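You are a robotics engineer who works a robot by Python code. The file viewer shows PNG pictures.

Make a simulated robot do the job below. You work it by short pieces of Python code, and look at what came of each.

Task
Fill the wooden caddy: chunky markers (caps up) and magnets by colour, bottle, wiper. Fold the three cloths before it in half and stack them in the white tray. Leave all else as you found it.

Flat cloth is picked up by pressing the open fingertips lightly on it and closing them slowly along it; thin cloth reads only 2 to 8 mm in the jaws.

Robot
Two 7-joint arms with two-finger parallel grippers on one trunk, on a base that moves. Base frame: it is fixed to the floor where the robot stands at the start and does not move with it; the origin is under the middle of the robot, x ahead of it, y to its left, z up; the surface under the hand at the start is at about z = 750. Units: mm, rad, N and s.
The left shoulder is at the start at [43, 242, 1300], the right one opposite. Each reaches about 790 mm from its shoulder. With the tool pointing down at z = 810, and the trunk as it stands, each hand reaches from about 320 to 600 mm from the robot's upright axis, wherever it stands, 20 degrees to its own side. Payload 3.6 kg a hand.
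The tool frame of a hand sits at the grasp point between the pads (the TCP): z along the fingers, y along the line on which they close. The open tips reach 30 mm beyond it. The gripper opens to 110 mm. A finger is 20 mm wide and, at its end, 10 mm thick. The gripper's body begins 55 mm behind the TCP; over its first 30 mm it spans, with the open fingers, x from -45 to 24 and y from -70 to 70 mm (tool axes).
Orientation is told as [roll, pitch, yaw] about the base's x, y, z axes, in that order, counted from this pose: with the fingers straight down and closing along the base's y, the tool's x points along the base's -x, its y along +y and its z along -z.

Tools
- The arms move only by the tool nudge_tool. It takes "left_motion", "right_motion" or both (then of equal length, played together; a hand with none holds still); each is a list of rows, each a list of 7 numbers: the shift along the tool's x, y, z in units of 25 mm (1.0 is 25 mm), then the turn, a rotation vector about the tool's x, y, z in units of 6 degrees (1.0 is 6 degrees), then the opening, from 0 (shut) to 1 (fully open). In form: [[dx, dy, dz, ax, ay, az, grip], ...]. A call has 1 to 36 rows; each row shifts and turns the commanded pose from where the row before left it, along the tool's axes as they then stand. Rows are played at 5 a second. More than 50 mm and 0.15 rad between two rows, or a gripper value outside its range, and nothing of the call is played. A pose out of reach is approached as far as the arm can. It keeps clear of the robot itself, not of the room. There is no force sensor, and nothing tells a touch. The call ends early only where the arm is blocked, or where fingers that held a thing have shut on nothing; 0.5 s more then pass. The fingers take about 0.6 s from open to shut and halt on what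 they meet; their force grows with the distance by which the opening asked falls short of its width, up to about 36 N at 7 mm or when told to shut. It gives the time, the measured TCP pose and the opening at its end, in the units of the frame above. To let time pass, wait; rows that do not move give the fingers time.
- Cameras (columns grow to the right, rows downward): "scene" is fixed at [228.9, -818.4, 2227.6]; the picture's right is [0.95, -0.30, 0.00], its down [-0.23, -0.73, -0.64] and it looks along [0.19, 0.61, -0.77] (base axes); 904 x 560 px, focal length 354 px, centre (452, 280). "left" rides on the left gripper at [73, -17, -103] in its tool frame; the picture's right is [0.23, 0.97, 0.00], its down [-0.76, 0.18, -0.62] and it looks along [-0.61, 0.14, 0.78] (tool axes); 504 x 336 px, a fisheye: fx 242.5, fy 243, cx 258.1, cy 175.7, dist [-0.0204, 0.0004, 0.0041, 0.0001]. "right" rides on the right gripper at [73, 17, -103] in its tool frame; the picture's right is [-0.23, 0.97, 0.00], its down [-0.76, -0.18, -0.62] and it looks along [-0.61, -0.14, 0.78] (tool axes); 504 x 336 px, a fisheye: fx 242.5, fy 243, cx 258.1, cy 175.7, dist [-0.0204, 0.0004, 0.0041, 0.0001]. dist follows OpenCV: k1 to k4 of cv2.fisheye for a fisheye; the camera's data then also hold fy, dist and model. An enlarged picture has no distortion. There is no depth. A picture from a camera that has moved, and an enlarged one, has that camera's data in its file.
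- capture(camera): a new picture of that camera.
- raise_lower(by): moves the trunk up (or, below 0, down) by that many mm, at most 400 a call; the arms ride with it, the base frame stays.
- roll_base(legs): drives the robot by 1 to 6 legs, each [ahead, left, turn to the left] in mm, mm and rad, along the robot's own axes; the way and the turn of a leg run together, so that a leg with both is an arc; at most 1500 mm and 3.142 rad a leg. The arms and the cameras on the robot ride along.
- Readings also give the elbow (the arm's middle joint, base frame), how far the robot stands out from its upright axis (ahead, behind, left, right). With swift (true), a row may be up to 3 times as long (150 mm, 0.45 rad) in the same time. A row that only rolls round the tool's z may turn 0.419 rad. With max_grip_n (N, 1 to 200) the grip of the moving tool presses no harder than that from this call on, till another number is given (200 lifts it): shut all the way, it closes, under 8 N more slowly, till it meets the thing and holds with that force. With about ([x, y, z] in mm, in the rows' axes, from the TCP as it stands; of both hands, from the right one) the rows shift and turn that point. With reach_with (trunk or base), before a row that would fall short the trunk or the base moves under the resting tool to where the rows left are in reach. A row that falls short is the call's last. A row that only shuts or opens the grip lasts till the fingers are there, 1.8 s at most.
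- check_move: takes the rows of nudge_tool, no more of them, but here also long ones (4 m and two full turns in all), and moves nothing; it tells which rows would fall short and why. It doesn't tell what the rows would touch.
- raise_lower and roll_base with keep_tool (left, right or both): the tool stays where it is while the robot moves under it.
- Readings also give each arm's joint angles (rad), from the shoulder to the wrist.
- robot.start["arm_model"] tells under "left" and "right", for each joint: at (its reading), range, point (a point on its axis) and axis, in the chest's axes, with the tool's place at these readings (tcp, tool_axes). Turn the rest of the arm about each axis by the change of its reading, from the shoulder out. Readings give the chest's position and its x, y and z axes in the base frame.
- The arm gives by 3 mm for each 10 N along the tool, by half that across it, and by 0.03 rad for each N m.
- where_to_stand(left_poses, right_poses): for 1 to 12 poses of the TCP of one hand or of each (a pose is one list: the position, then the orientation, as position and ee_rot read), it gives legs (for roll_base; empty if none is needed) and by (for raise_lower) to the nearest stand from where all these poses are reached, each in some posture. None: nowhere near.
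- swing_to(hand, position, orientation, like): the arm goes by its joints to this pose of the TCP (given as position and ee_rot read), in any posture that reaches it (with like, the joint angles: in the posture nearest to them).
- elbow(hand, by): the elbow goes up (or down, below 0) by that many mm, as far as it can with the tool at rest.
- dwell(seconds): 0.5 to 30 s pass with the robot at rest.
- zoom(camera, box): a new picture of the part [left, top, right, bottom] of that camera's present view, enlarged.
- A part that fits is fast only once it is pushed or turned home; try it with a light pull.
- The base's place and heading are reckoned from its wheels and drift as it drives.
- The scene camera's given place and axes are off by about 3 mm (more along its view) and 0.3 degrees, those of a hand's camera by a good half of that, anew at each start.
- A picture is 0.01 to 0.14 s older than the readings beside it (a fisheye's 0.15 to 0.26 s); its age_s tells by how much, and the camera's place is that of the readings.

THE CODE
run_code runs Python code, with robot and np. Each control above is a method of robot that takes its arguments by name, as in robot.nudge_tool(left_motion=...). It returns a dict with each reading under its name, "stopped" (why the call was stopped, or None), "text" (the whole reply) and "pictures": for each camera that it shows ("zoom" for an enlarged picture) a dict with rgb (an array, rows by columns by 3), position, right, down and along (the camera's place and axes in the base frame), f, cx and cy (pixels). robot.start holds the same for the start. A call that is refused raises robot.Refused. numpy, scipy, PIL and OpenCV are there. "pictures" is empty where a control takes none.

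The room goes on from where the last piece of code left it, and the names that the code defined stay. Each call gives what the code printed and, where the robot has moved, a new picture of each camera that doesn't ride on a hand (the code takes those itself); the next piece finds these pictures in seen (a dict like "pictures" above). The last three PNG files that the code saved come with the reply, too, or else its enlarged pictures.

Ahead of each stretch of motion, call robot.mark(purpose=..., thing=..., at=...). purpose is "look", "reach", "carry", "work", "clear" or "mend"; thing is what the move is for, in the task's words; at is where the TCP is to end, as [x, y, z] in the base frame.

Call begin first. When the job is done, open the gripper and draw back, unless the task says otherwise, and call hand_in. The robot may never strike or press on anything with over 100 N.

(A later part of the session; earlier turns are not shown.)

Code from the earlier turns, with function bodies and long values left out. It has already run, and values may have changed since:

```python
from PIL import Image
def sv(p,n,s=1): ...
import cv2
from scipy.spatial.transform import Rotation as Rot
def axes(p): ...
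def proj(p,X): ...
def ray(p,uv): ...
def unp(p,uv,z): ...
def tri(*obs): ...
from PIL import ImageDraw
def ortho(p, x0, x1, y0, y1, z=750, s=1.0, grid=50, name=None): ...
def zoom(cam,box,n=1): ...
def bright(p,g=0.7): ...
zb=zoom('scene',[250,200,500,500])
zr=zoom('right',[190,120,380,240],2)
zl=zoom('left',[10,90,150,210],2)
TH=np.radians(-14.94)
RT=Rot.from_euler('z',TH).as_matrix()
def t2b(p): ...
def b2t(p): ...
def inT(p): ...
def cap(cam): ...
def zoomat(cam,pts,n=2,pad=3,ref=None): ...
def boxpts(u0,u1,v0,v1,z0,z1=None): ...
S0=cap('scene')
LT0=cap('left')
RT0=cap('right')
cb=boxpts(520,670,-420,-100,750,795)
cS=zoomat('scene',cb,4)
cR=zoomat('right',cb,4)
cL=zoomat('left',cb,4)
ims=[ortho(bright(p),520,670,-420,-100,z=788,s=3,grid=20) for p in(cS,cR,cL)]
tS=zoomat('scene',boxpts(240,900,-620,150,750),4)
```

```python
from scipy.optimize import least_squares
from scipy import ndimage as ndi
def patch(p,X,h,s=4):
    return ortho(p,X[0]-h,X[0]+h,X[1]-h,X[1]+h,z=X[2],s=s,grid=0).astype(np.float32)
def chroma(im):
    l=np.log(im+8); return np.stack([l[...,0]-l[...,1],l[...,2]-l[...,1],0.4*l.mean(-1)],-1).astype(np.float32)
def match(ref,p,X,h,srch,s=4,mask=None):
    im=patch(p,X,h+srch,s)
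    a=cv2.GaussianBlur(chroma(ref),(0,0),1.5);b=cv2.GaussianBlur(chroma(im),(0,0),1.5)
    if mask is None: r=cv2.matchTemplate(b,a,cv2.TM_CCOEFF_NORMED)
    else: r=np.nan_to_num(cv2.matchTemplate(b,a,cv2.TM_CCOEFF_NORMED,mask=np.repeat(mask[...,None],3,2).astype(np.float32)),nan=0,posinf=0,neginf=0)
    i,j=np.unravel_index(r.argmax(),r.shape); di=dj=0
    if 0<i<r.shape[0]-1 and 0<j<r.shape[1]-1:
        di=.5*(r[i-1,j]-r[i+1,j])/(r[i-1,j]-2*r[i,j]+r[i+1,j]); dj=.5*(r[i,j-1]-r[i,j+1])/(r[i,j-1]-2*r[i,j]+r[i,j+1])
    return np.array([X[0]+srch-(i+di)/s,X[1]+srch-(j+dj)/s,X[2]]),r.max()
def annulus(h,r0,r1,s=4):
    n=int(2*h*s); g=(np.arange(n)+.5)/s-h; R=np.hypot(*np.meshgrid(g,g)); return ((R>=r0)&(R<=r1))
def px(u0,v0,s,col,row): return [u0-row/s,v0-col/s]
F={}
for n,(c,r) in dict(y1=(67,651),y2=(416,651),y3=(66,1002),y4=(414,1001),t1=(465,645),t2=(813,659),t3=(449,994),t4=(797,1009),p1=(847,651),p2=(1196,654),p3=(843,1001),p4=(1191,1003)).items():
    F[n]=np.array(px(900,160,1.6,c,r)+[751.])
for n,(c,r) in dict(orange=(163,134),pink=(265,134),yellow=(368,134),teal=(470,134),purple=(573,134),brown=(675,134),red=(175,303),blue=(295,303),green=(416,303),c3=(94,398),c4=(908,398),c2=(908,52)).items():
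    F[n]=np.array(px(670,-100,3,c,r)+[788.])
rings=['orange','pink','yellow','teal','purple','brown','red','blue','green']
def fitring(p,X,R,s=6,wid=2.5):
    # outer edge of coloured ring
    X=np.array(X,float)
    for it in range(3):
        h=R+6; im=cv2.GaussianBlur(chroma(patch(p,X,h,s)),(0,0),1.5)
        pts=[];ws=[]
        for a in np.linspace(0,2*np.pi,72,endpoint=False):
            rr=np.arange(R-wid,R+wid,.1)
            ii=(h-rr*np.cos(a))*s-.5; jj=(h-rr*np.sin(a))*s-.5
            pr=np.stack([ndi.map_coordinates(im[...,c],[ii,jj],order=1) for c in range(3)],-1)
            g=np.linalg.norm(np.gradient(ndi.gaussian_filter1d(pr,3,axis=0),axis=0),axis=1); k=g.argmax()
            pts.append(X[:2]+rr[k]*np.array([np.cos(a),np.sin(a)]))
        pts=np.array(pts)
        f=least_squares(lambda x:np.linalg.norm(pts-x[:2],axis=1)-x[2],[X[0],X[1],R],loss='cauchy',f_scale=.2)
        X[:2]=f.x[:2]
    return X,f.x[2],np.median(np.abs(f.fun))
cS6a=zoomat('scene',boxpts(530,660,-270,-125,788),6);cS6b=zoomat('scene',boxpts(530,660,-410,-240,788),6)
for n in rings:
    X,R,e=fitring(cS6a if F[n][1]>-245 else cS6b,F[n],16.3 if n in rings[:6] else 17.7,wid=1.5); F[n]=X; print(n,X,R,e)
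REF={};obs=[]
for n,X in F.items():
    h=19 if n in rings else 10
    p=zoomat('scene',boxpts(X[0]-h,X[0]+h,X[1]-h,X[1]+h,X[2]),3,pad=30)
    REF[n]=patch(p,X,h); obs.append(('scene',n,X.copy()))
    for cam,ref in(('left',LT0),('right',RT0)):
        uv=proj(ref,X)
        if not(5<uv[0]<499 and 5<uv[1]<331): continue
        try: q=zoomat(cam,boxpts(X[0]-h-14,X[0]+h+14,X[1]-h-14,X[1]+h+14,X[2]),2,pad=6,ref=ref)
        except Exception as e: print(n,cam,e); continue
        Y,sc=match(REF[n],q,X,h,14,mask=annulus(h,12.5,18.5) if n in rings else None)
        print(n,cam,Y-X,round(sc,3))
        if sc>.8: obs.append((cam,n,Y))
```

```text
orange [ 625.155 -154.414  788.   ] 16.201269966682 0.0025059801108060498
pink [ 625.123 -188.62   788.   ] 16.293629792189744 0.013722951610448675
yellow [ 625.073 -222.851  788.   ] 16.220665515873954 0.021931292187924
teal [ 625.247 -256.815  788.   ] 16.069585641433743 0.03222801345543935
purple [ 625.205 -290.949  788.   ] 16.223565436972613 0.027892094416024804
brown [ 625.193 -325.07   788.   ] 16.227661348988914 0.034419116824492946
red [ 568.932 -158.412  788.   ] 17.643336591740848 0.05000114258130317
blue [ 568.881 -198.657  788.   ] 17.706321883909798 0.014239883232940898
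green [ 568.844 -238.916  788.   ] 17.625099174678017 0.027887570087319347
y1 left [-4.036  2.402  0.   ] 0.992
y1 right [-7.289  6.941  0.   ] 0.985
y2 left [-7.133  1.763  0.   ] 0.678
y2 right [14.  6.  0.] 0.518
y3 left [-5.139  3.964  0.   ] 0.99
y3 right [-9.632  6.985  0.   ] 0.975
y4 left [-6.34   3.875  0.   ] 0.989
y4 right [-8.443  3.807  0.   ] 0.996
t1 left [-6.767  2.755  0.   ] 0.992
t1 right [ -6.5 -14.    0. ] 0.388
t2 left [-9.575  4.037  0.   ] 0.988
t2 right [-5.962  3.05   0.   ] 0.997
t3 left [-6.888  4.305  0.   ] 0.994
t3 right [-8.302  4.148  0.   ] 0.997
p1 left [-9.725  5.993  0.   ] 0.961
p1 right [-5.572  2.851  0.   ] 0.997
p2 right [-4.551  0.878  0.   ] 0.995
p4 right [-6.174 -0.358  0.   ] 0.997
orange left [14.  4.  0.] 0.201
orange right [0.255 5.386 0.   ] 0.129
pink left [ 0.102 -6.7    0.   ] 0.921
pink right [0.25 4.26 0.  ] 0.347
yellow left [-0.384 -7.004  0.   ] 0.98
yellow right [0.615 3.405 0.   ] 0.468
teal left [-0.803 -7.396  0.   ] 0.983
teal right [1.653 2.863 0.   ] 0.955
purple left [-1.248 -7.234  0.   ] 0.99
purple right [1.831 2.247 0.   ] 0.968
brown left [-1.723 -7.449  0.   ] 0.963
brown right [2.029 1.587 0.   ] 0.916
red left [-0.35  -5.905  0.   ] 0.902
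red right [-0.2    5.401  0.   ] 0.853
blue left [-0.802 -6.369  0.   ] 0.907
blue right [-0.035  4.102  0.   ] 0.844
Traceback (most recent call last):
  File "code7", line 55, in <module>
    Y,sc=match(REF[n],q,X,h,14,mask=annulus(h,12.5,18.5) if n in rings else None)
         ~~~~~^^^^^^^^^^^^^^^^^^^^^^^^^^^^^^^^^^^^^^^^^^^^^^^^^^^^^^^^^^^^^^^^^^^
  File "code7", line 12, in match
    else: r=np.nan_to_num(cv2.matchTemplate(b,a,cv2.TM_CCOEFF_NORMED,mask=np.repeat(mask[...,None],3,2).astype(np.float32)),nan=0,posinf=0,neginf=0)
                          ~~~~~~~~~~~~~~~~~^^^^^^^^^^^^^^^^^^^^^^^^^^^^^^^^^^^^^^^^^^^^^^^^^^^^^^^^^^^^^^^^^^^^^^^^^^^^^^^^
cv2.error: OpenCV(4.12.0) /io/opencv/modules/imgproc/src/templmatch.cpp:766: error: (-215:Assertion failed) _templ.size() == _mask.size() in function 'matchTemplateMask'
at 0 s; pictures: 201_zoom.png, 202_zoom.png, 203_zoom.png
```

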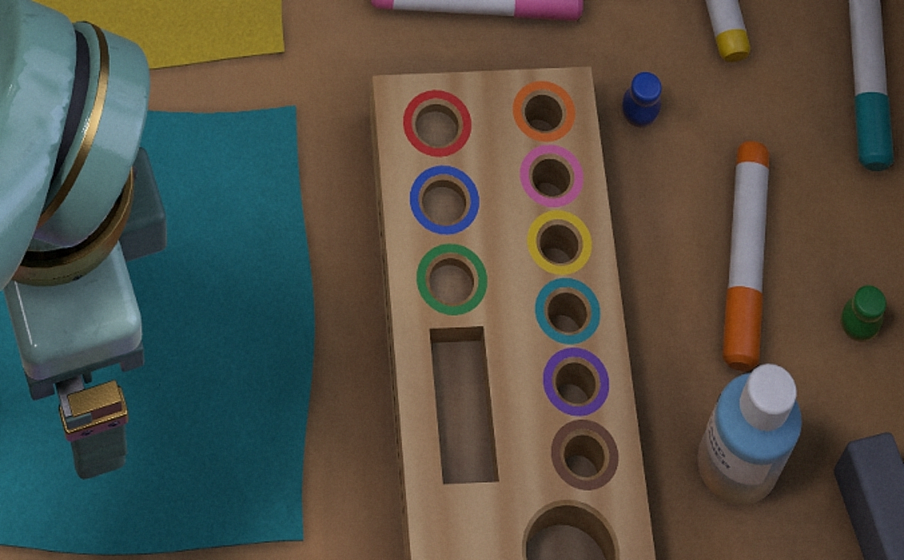

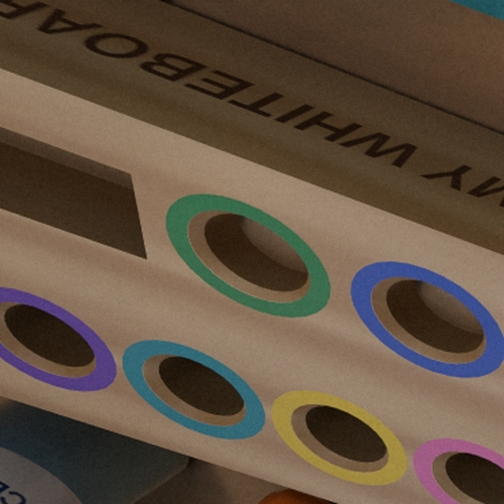

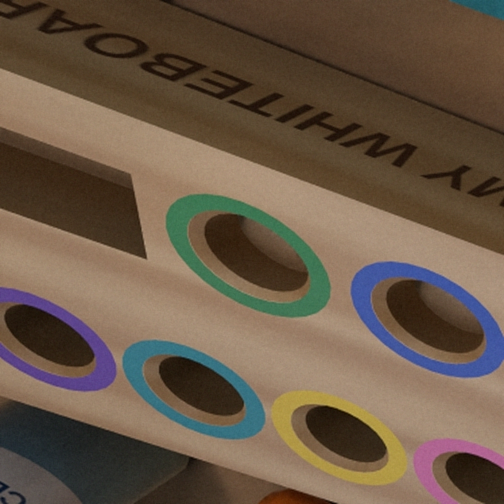

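```python
def ortho(p,x0,x1,y0,y1,z=750,s=1.0,grid=50,name=None):
    W=int(round((y1-y0)*s));H=int(round((x1-x0)*s))
    yy=y1-(np.arange(W)+.5)/s; xx=x1-(np.arange(H)+.5)/s
    X=np.stack([np.repeat(xx[:,None],W,1),np.repeat(yy[None],H,0),np.full((H,W),z)],-1)
    uv=proj(p,X).astype(np.float32)
    im=cv2.remap(p['rgb'],uv[...,0]-.5,uv[...,1]-.5,cv2.INTER_CUBIC)
    if grid:
        I=Image.fromarray(im);d=ImageDraw.Draw(I,'RGBA')
        for x in range(int(np.ceil(x0/grid)*grid),int(x1)+1,grid):
            v=(x1-x)*s; d.line([0,v,W,v],fill=(255,255,255,60)); d.text((2,v),str(x),fill=(255,255,0,255))
        for y in range(int(np.ceil(y0/grid)*grid),int(y1)+1,grid):
            u=(y1-y)*s; d.line([u,0,u,H],fill=(255,255,255,60)); d.text((u+2,2),str(y),fill=(255,255,0,255))
        im=np.array(I)
    if name: Image.fromarray(im).save(name)
    return im
REF={};obs=[]
for n,X in F.items():
    h=19 if n in rings else 10
    p=zoomat('scene',boxpts(X[0]-h,X[0]+h,X[1]-h,X[1]+h,X[2]),3,pad=30)
    REF[n]=patch(p,X,h); obs.append(('scene',n,X.copy()))
    for cam,ref in(('left',LT0),('right',RT0)):
        uv=proj(ref,X)
        if not(5<uv[0]<499 and 5<uv[1]<331): continue
        try: q=zoomat(cam,boxpts(X[0]-h-14,X[0]+h+14,X[1]-h-14,X[1]+h+14,X[2]),2,pad=6,ref=ref)
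        except Exception as e: print(n,cam,e); continue
        Y,sc=match(REF[n],q,X,h,14,mask=annulus(h,12.5,18.5) if n in rings else None)
        if sc>.8: obs.append((cam,n,Y))
cams=dict(scene=S0,left=LT0,right=RT0)
names=list(F)
def adj(p,x):
    q=dict(p); Rm=Rot.from_rotvec(x[3:6]).as_matrix()
    q['position']=p['position']+x[:3]
    for k in('right','down','along'): q[k]=Rm@p[k]
    return q
def res(x):
    r=[];C={}
    for i,c in enumerate(cams):
        d=x[6*i:6*i+6]; C[c]=d
        r+=list(d[:3]/(3 if c=='scene' else 3))+list(d[3:]/(.004 if c=='scene' else .006))
    zt,zc=x[18:20]; P=x[20:].reshape(-1,2)
    for c,n,Y in obs:
        X=np.r_[P[names.index(n)],zt if F[n][2]<760 else zc]
        d=Rot.from_rotvec(C[c][3:]).apply(Y-cams[c]['position']); o=cams[c]['position']+C[c][:3]
        r+=list((o+d*(X[2]-o[2])/d[2]-X)[:2]/.3)
    return np.array(r)
x0=np.r_[np.zeros(18),751,790,np.array([F[n][:2] for n in names]).ravel()]
f=least_squares(res,x0,loss='soft_l1',x_scale='jac')
print(f.x[:18].reshape(3,6),f.x[18:20],np.sqrt(np.mean(f.fun[18:]**2))*.3)
cov=np.linalg.inv(f.jac.T@f.jac);print(np.sqrt(np.diag(cov))[:22])
for n,P in zip(names,f.x[20:].reshape(-1,2)): print(n,P,P-F[n][:2])
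BA=f.x.copy()
sv(S0,'a.png')
```

```text
[[-2.314  0.32   0.193  0.001  0.002  0.001]
 [ 1.118  0.254  1.738 -0.007  0.004  0.007]
 [ 0.813 -0.582 -2.057 -0.001 -0.002 -0.003]] [752.279 796.91 ] 0.14716284217646333
[3.176 2.551 2.853 0.002 0.002 0.003 2.338 2.307 2.661 0.001 0.002 0.003 2.169 1.88  2.629 0.001 0.002 0.003 3.425 3.33  2.616 2.583]
y1 [487.136 119.773] [-5.989  1.648]
y2 [487.254 -98.361] [-5.871  1.639]
y3 [267.579 120.471] [-6.171  1.721]
y4 [268.658 -97.45 ] [-5.717  1.3  ]
t1 [ 491.147 -128.795] [-5.728  1.83 ]
t2 [ 482.424 -346.495] [-5.701  1.63 ]
t3 [ 272.922 -119.066] [-5.828  1.559]
t4 [ 263.87  -336.631] [-5.505  1.494]
p1 [ 487.56  -367.451] [-5.565  1.924]
p2 [ 486.028 -585.883] [-5.222  1.617]
p3 [ 268.909 -365.376] [-5.466  1.499]
p4 [ 267.981 -582.947] [-5.144  1.428]
orange [ 618.324 -155.821] [-6.83  -1.407]
pink [ 618.244 -189.878] [-6.88  -1.258]
yellow [ 618.244 -223.912] [-6.83  -1.061]
teal [ 618.508 -257.744] [-6.739 -0.929]
purple [ 618.539 -291.465] [-6.666 -0.515]
brown [ 618.603 -325.342] [-6.59  -0.272]
red [ 562.413 -159.87 ] [-6.519 -1.459]
blue [ 562.44  -199.989] [-6.441 -1.331]
green [ 562.498 -239.819] [-6.346 -0.903]
c3 [ 531.005 -132.909] [-6.328 -1.576]
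c4 [ 531.209 -402.701] [-6.125 -0.034]
c2 [ 645.94  -402.643] [-6.727  0.024]
at 0 s; pictures: a.png
```

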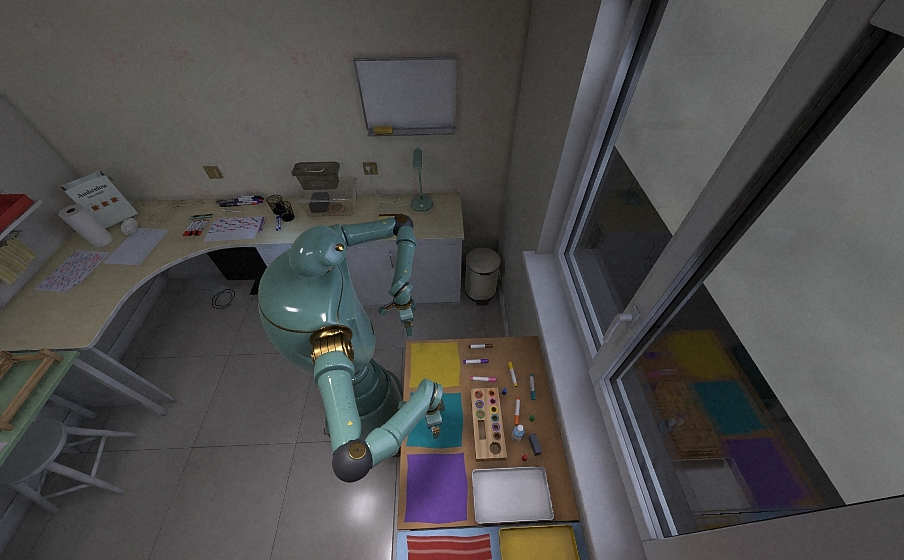

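```python
DZ=-0.8
CORR={'scene':BA[:6]+[0,0,DZ,0,0,0],'left':BA[6:12]+[0,0,DZ,0,0,0],'right':BA[12:18]+[0,0,DZ,0,0,0]}
ZC=796.1;ZT=750.
FW={n:np.r_[P,751.5 if F[n][2]<760 else ZC] for n,P in zip(names,BA[20:].reshape(-1,2))}
SC=adj(S0,CORR['scene'])
def zS(pts,n=3,pad=3): return adj(zoomat('scene',pts,n,pad,ref=SC),CORR['scene'])
# reference patches in the corrected frame
for n,X in FW.items():
    h=19 if n in rings else 10
    REF[n]=patch(zS(boxpts(X[0]-h,X[0]+h,X[1]-h,X[1]+h,X[2]),4,pad=30),X,h)
A1=zS(boxpts(500,680,-110,120,760),5); A2=zS(boxpts(650,840,-300,20,760),5); A3=zS(boxpts(520,820,-420,-230,750,850),5)
ortho(bright(A1),500,680,-110,120,z=759,s=5,grid=20,name='a.png')
ortho(bright(A2),650,840,-300,20,z=759,s=4,grid=20,name='b.png')
ortho(bright(A3),520,820,-420,-230,z=ZC,s=4,grid=20,name='c.png')
```

```text
at 0 s; pictures: a.png, b.png, c.png
```

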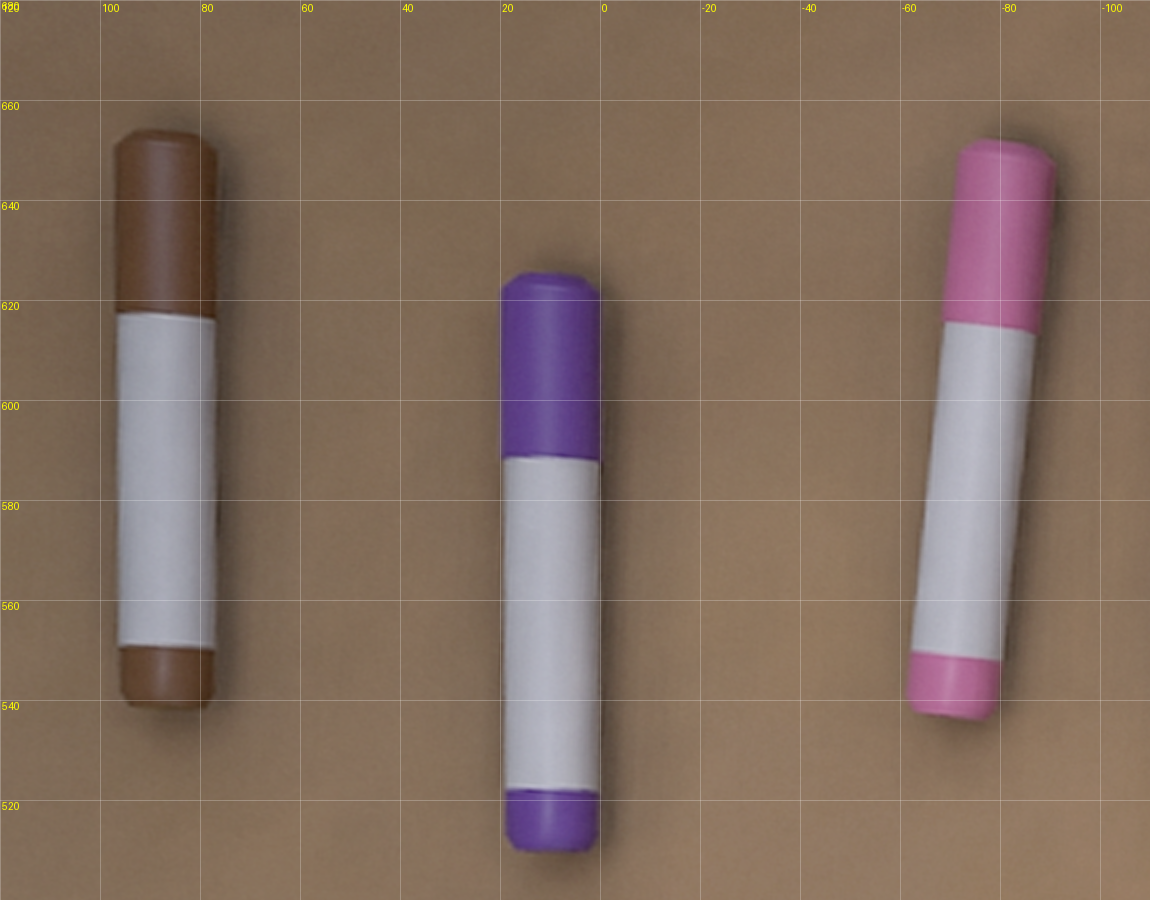

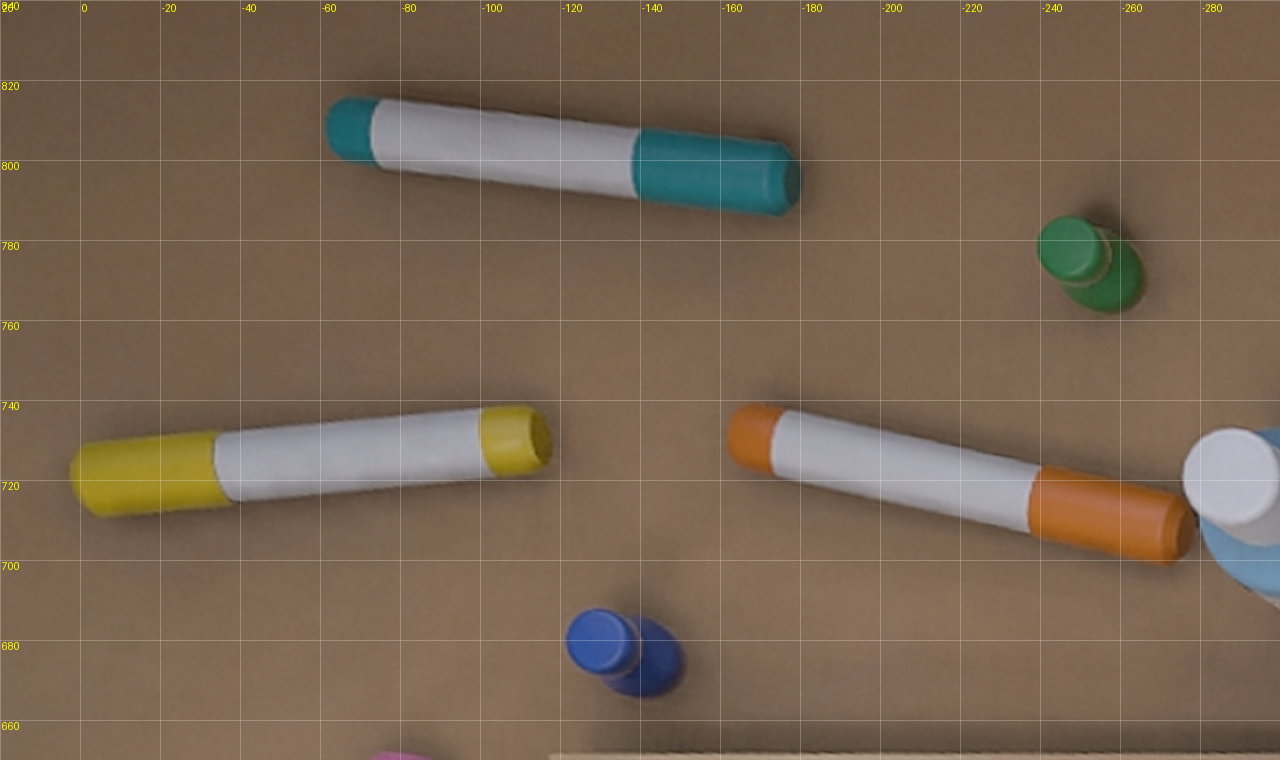

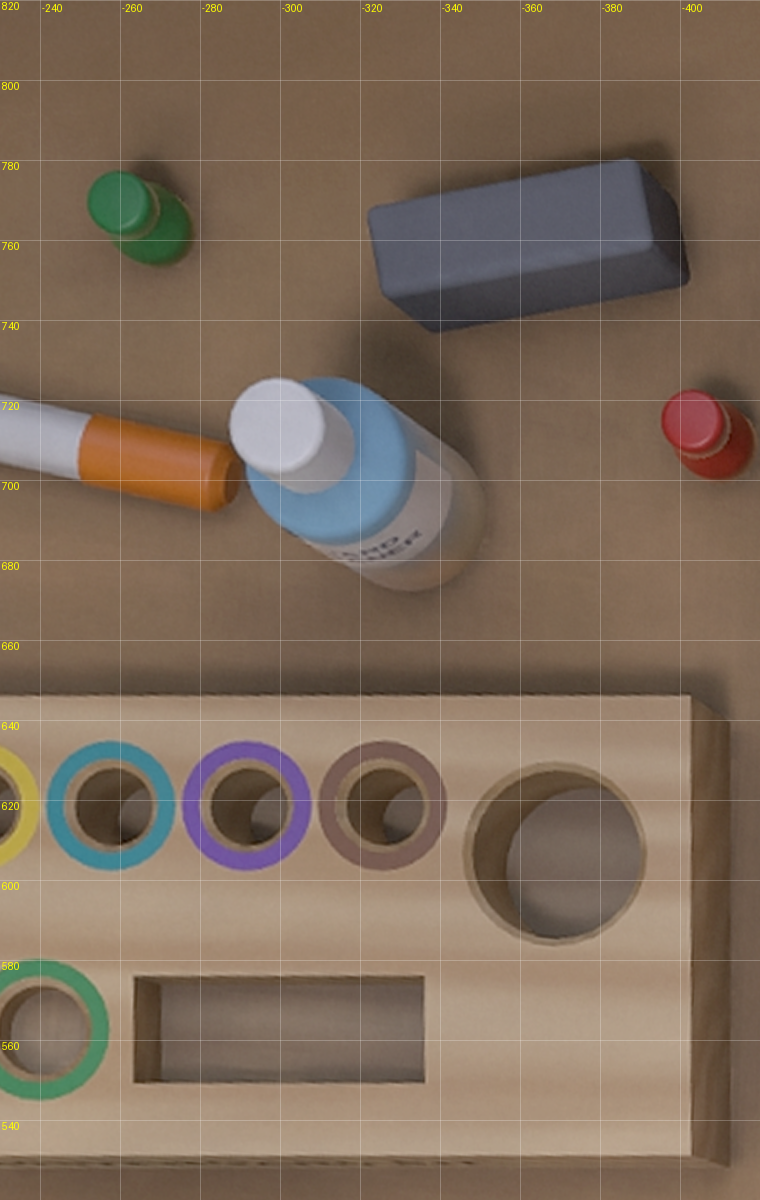

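```python
sv(bright(zoom('scene',[300,330,440,480],3),.55),'a.png')
sv(bright(zoom('left',[130,0,420,150],2),.55),'b.png',2)
sv(bright(zoom('scene',[480,230,660,420],2),.7),'c.png')
R0m=np.diag([-1.,1,-1])
def rpy2R(r): return Rot.from_euler('xyz',r).as_matrix()@R0m
def R2rpy(R): return Rot.from_matrix(R@R0m).as_euler('xyz')
def pose_b(p,R): return list(map(float,t2b(p)))+list(map(float,R2rpy(RT@R)))
for p in ([800,-150,780],[765,-350,800],[620,-250,850],[900,-150,780]):
    print(p,robot.where_to_stand(left_poses=[pose_b(p,R0m)])['text'])
    print(p,robot.where_to_stand(right_poses=[pose_b(p,R0m)])['text'])
```

```text
[800, -150, 780] legs: [[75.0, -225.0, 0.0], [0.0, 0.0, -1.047]]
by: -200.0
[800, -150, 780] legs: [[75.0, -225.0, 0.0], [0.0, 0.0, 0.524]]
by: -200.0
[765, -350, 800] legs: [[75.0, -225.0, 0.0], [0.0, 0.0, -1.047]]
by: -200.0
[765, -350, 800] legs: [[75.0, -225.0, 0.0]]
by: -200.0
[620, -250, 850] legs: [[75.0, -225.0, 0.0], [0.0, 0.0, -0.262]]
by: -200.0
[620, -250, 850] legs: []
by: -200.0
[900, -150, 780] legs: [[600.0, 150.0, 0.0], [0.0, 0.0, -1.571]]
by: -200.0
[900, -150, 780] legs: [[600.0, 150.0, 0.0]]
by: 0.0
at 0 s; pictures: scene, a.png, b.png, c.png
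```

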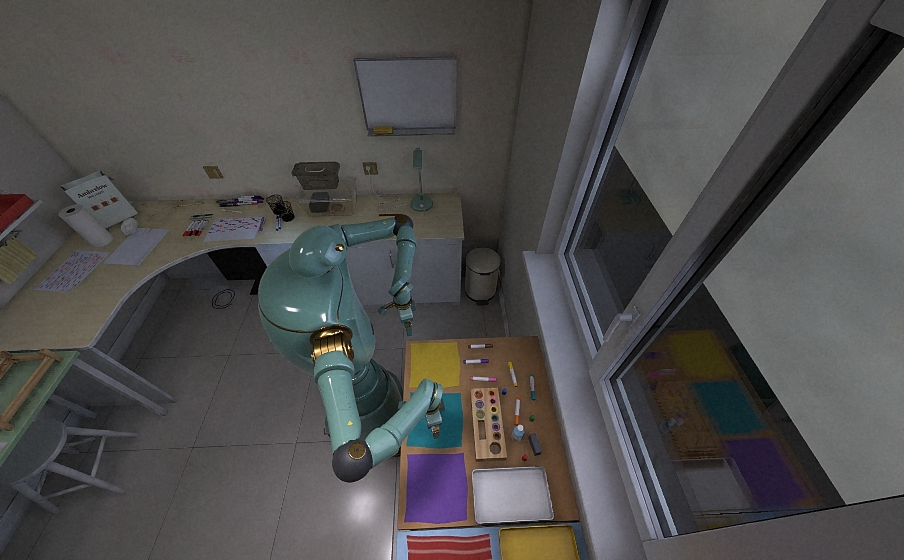

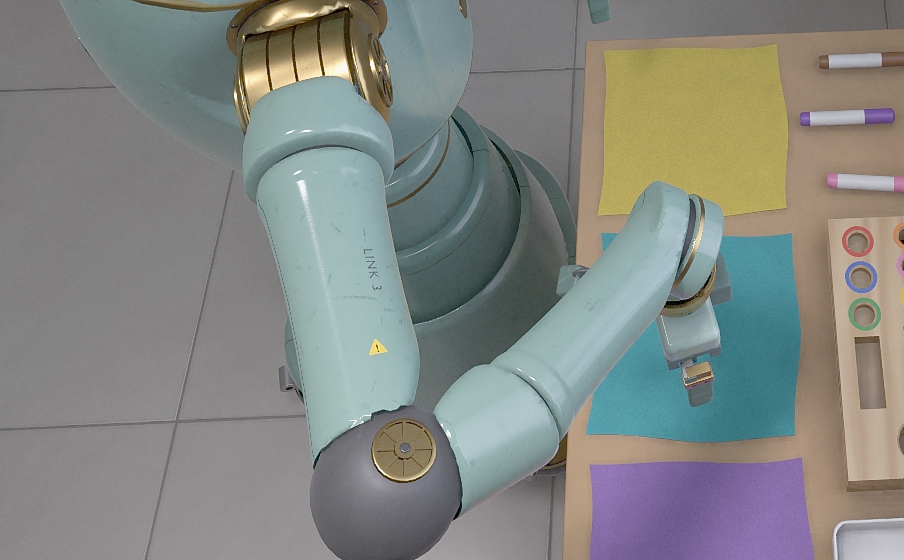

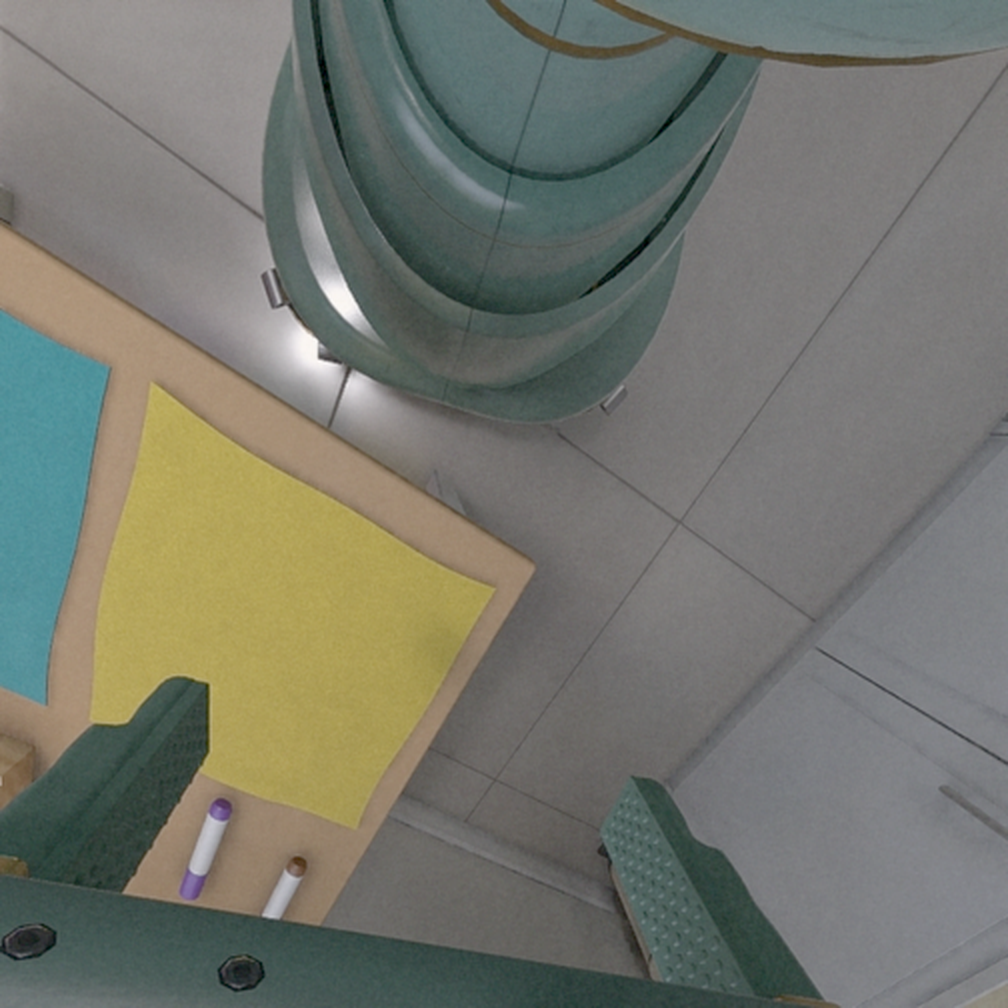

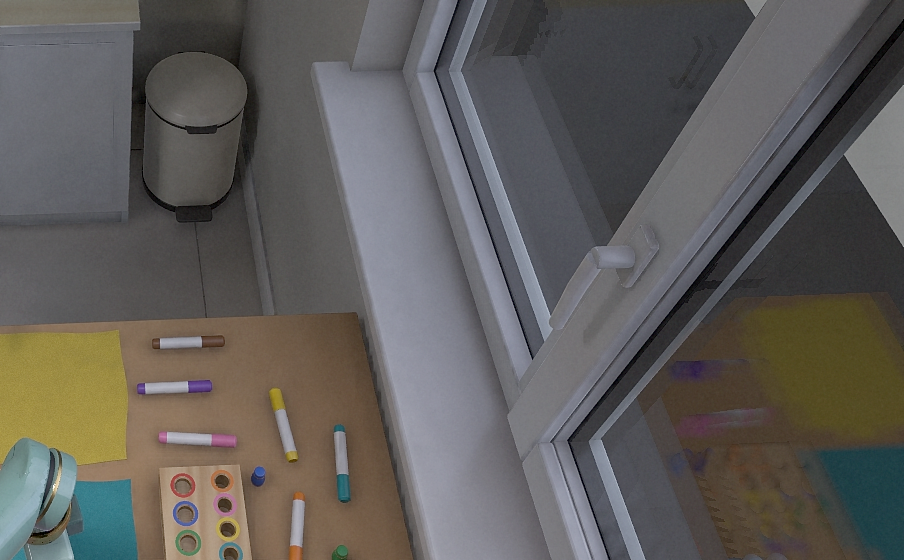

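```python
LC=adj(LT0,CORR['left']);RC=adj(RT0,CORR['right'])
s1=adj(inT(zoom('left',[0,170,110,336],3)),CORR['left']); sv(bright(s1,.6),'a.png',2)
s2=adj(inT(zoom('left',[400,200,504,336],3)),CORR['left']); sv(bright(s2,.6),'b.png',2)
s3=adj(inT(zoom('scene',[510,290,600,400],3)),CORR['scene']); sv(bright(s3,.6),'c.png',1)
```

```text
at 0 s; pictures: a.png, b.png, c.png
```

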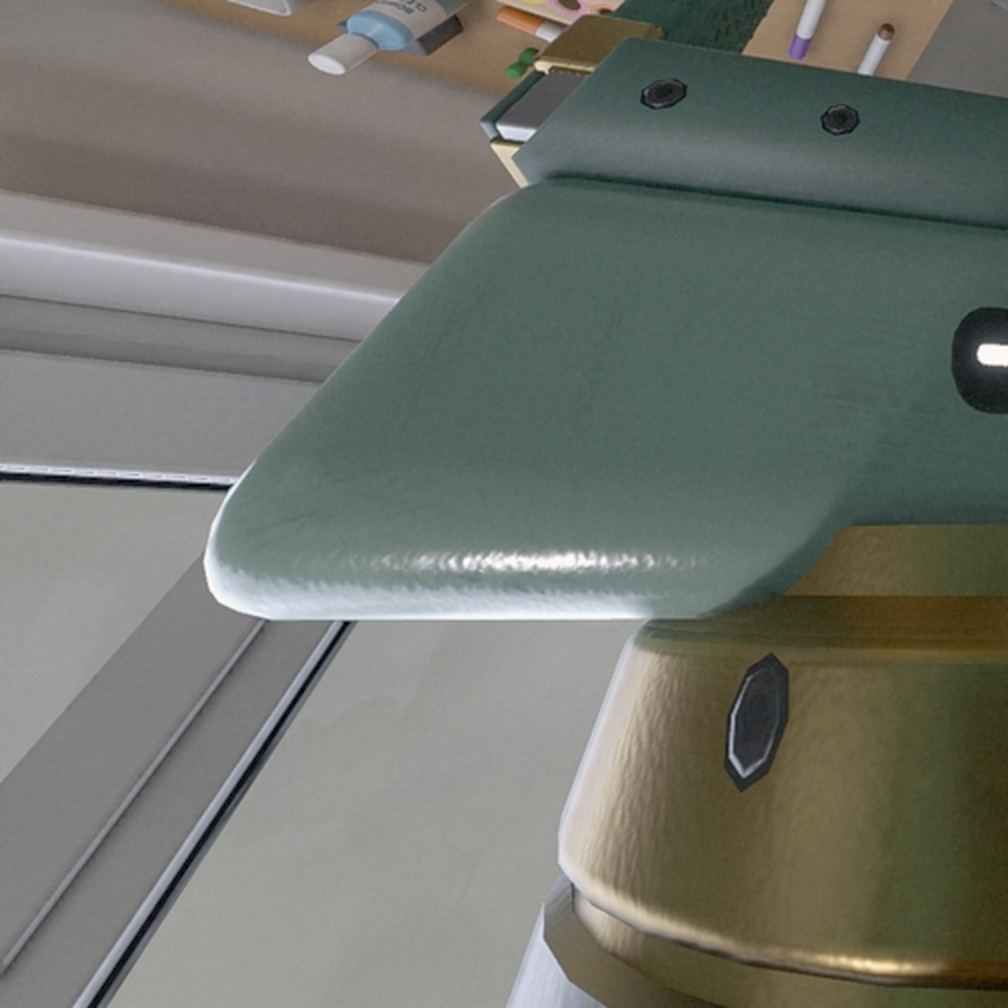

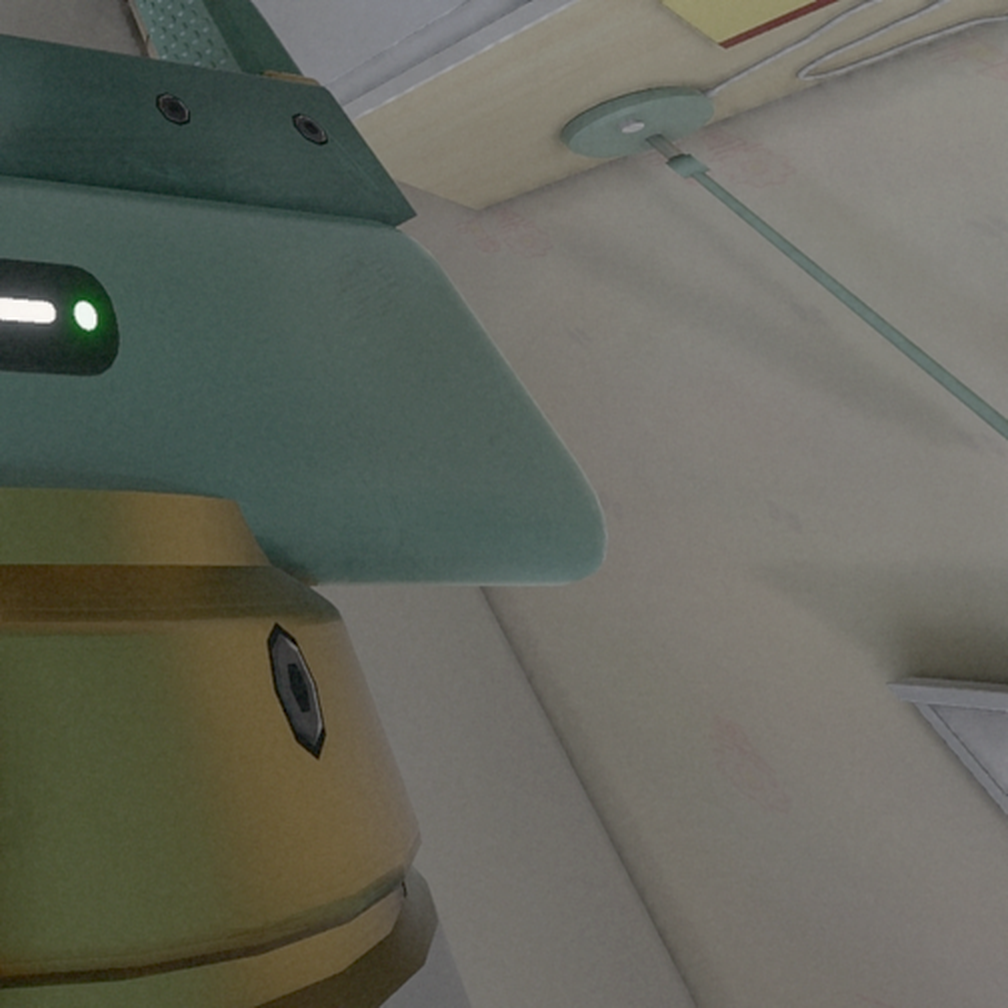

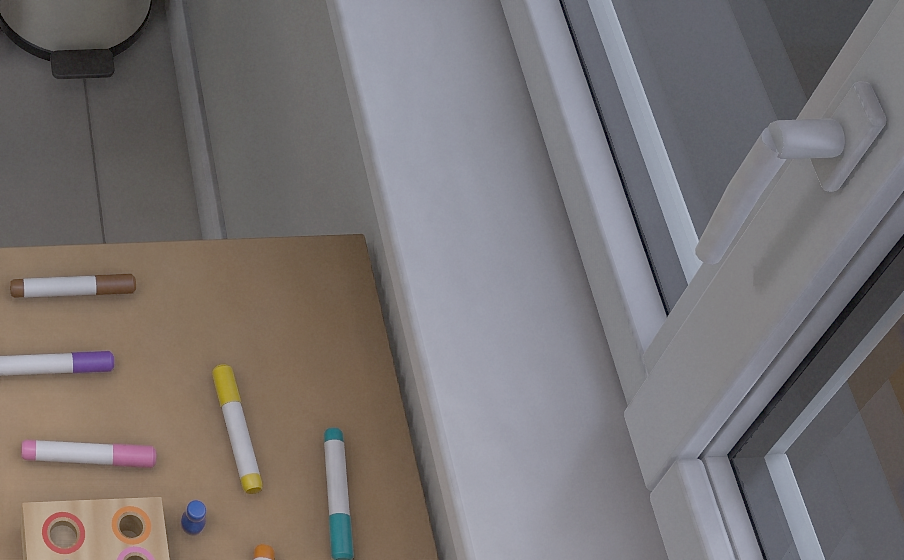

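```python
def line_uz(obs):
    A=[];b=[]
    for p,uv in obs:
        d=ray(p,uv);o=p['position']; n=np.array([d[2],-d[0]]);n/=np.linalg.norm(n); A.append(n);b.append(n@o[[0,2]])
    return np.linalg.lstsq(np.array(A),np.array(b),rcond=None)[0]
print('sill lower front',line_uz([(s1,[0,189/2]),(s1,[420/2,264/2]),(s3,[326,0]),(s3,[455,555])]))
print('sill upper front',line_uz([(s1,[0,232/2]),(s1,[400/2,298/2]),(s3,[338,0]),(s3,[473,555])]))
print('sill back',line_uz([(s1,[0,295/2]),(s1,[360/2,340/2]),(s3,[502,0]),(s3,[648,490])]))
print('floor/wall',unp(s3,[222,235],70), unp(s3,[365,235],750))
def mark(p,pts,name=None,s=1,g=.7):
    I=Image.fromarray(bright(p,g)['rgb']); I=I.resize((int(I.width*s),int(I.height*s)),Image.LANCZOS); d=ImageDraw.Draw(I)
    for X in pts:
        X=np.atleast_2d(X); uv=proj(p,X)*s
        if len(uv)==1: u,v=uv[0]; d.line([u-4,v,u+4,v],fill='red');d.line([u,v-4,u,v+4],fill='red')
        else: d.line([tuple(x) for x in uv],fill=(0,255,0),width=1)
    if name: I.save(name)
    return np.array(I)
def circ(c,r,ax=[0,0,1],n=40):
    ax=np.array(ax,float);ax/=np.linalg.norm(ax); e=np.cross(ax,[.3,.5,.81]);e/=np.linalg.norm(e);g=np.cross(ax,e)
    a=np.linspace(0,2*np.pi,n); return np.array(c)+r*(np.cos(a)[:,None]*e+np.sin(a)[:,None]*g)
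B1=adj(zoomat('left',boxpts(660,790,-410,-240,750,870),4,ref=LC),CORR['left']); sv(bright(B1),'a.png',2)
B2=zS(boxpts(660,790,-410,-240,750,870),4); sv(bright(B2),'b.png',1.5)
```

```text
sill lower front [829.1   950.828]
sill upper front [832.907 975.89 ]
sill back [972.665 979.396]
floor/wall [886.408 540.712  70.   ] [877.243 133.751 750.   ]
at 0 s; pictures: a.png, b.png
```

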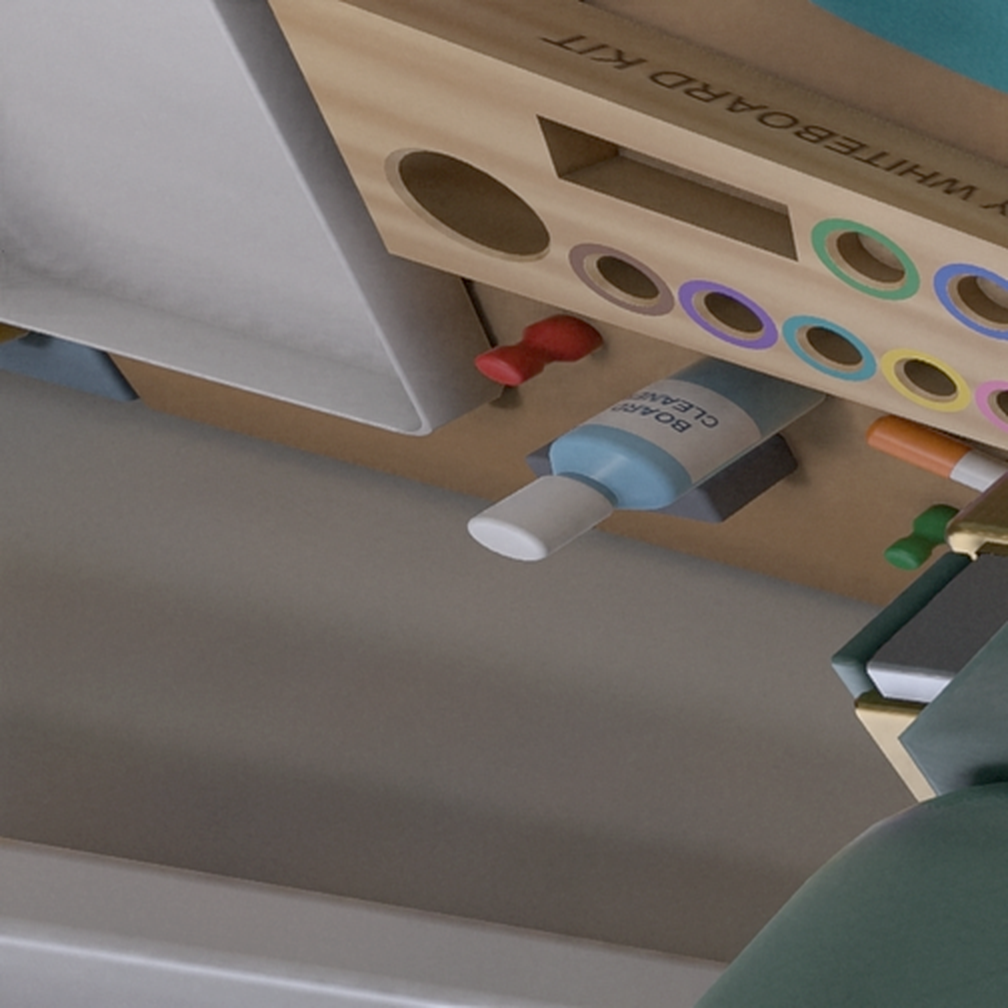

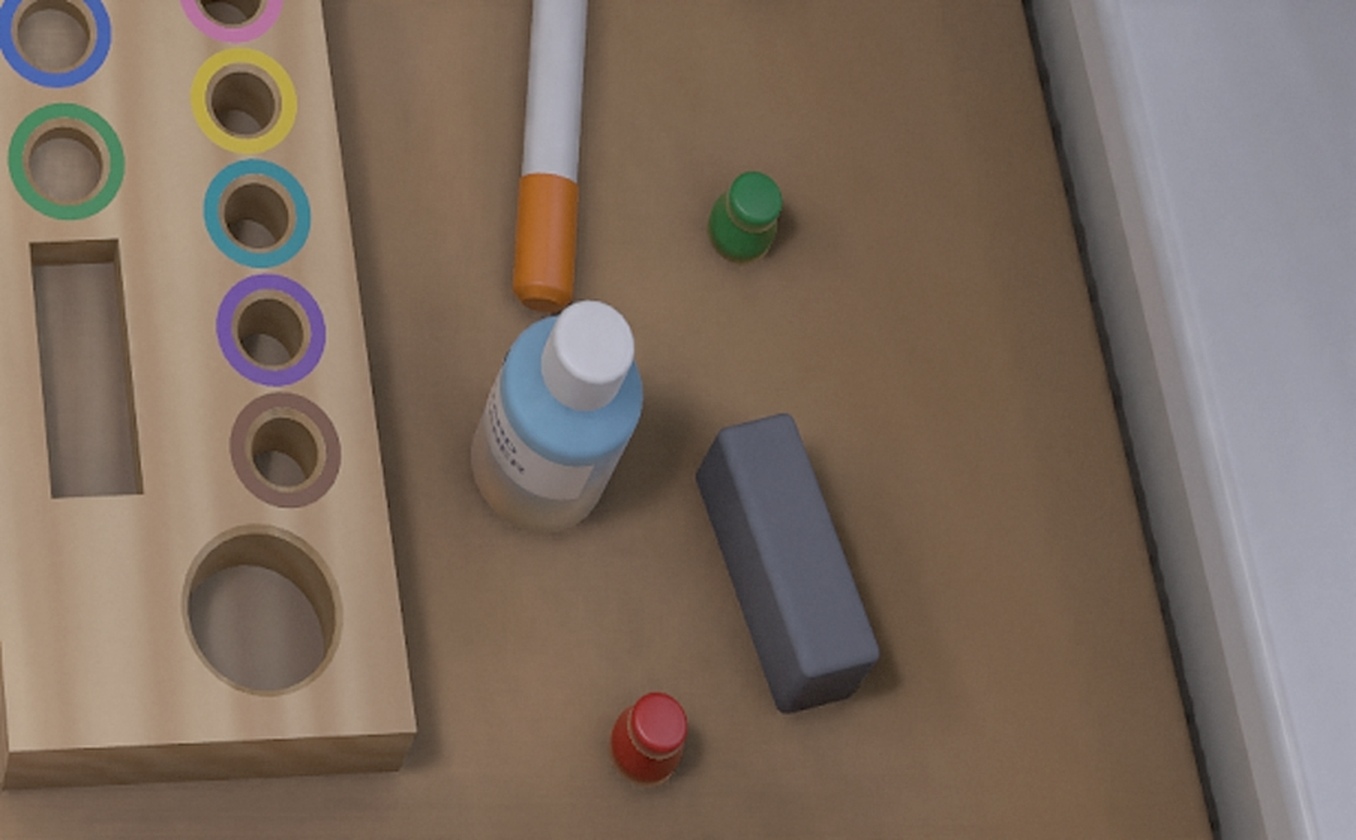

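```python
def T2(a,b): return tri((B1,np.array(a)/2),(B2,np.array(b)/1.5))
print('bottle top',T2((507,537),(594,342)))
print('red top',T2((497,369),(660,722)))
print('green top',T2((900,560),(755,198)))
print('wiper top corner near-left',T2((722,520),(718,430)))
print('wiper bottom near-left',T2((798,466),(696,477)))
print('wiper top near-right',T2((527,460),(808,677)))
for n,uv in dict(a=(718,429),b=(792,413),c=(880,659),d=(808,678)).items(): print(n,unp(B2,np.array(uv)/1.5,794))
for n,uv in dict(a=(696,477),c=(858,697),d=(782,714)).items(): print(n,unp(B2,np.array(uv)/1.5,750))
print('slot',[unp(B2,np.array(uv)/1.5,ZC) for uv in[(30,242),(118,238),(143,493),(52,498)]])
print('bhole',fitring(B2,[606.5,-368.6,ZC],23,wid=1.))
# gripper geometry from hand pictures
def toolcam(p,st,hand):
    R=RT.T@rpy2R(st[hand+'_ee_rot']); t=b2t(st[hand+'_position']); q=dict(p)
    q['position']=(p['position']-t)@R
    for k in('right','down','along'): q[k]=p[k]@R
    return q
gl=toolcam(inT(zoom('left',[60,80,440,300],3)),robot.start,'left'); gr=toolcam(inT(zoom('right',[60,80,450,300],3)),robot.start,'right')
print(gl['position'],axes(gl),gr['position'],axes(gr))
def fing(w,sg):
    return [np.array([[10,sg*w/2,-30],[10,sg*w/2,30],[-10,sg*w/2,30],[-10,sg*w/2,-30]]),np.array([[10,sg*w/2,30],[10,sg*(w/2+10),30],[10,sg*(w/2+10),-30]]),np.array([[10,sg*w/2,0],[-10,sg*w/2,0]])]
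G=fing(110,1)+fing(110,-1)+[np.array([[24,-70,-85],[24,-70,-55],[24,70,-55],[24,70,-85]])]
mark(gl,G,'a.png',2.5,.5);mark(gr,G,'b.png',2.5,.5)
hs=adj(inT(zoom('scene',[415,375,455,445],3)),CORR['scene']); sv(bright(hs),'c.png',1.3)
```

```text
bottle top (array([ 699.621, -320.223,  864.974]), array([0.336, 0.336]))
red top (array([ 717.398, -399.664,  781.752]), array([0.369, 0.369]))
green top (array([ 772.49 , -254.773,  782.122]), array([0.23, 0.23]))
wiper top corner near-left (array([ 751.363, -319.147,  795.144]), array([7.717, 7.717]))
wiper bottom near-left (array([ 751.962, -320.11 ,  754.046]), array([8.406, 8.406]))
wiper top near-right (array([ 760.322, -391.322,  792.06 ]), array([0.829, 0.829]))
a [ 746.101 -324.562  794.   ]
b [ 768.615 -321.049  794.   ]
c [ 780.609 -388.565  794.   ]
d [ 759.188 -392.638  794.   ]
a [ 746.692 -325.44   750.   ]
c [ 782.856 -387.952  750.   ]
d [ 759.844 -391.525  750.   ]
slot [array([ 549.442, -263.041,  796.1  ]), array([ 575.922, -263.015,  796.1  ]), array([ 575.804, -335.541,  796.1  ]), array([ 549.308, -335.767,  796.1  ])]
bhole (array([ 606.531, -368.421,  796.1  ]), np.float64(23.009588048383453), np.float64(0.010901115090147684))
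[  72.703  -17.54  -103.571] [[ 0.227  0.974  0.001]
 [-0.761  0.178 -0.623]
 [-0.607  0.141  0.782]] [  72.841   17.001 -103.504] [[-0.228  0.974  0.   ]
 [-0.761 -0.178 -0.624]
 [-0.608 -0.143  0.781]]
at 0 s; pictures: a.png, b.png, c.png
```

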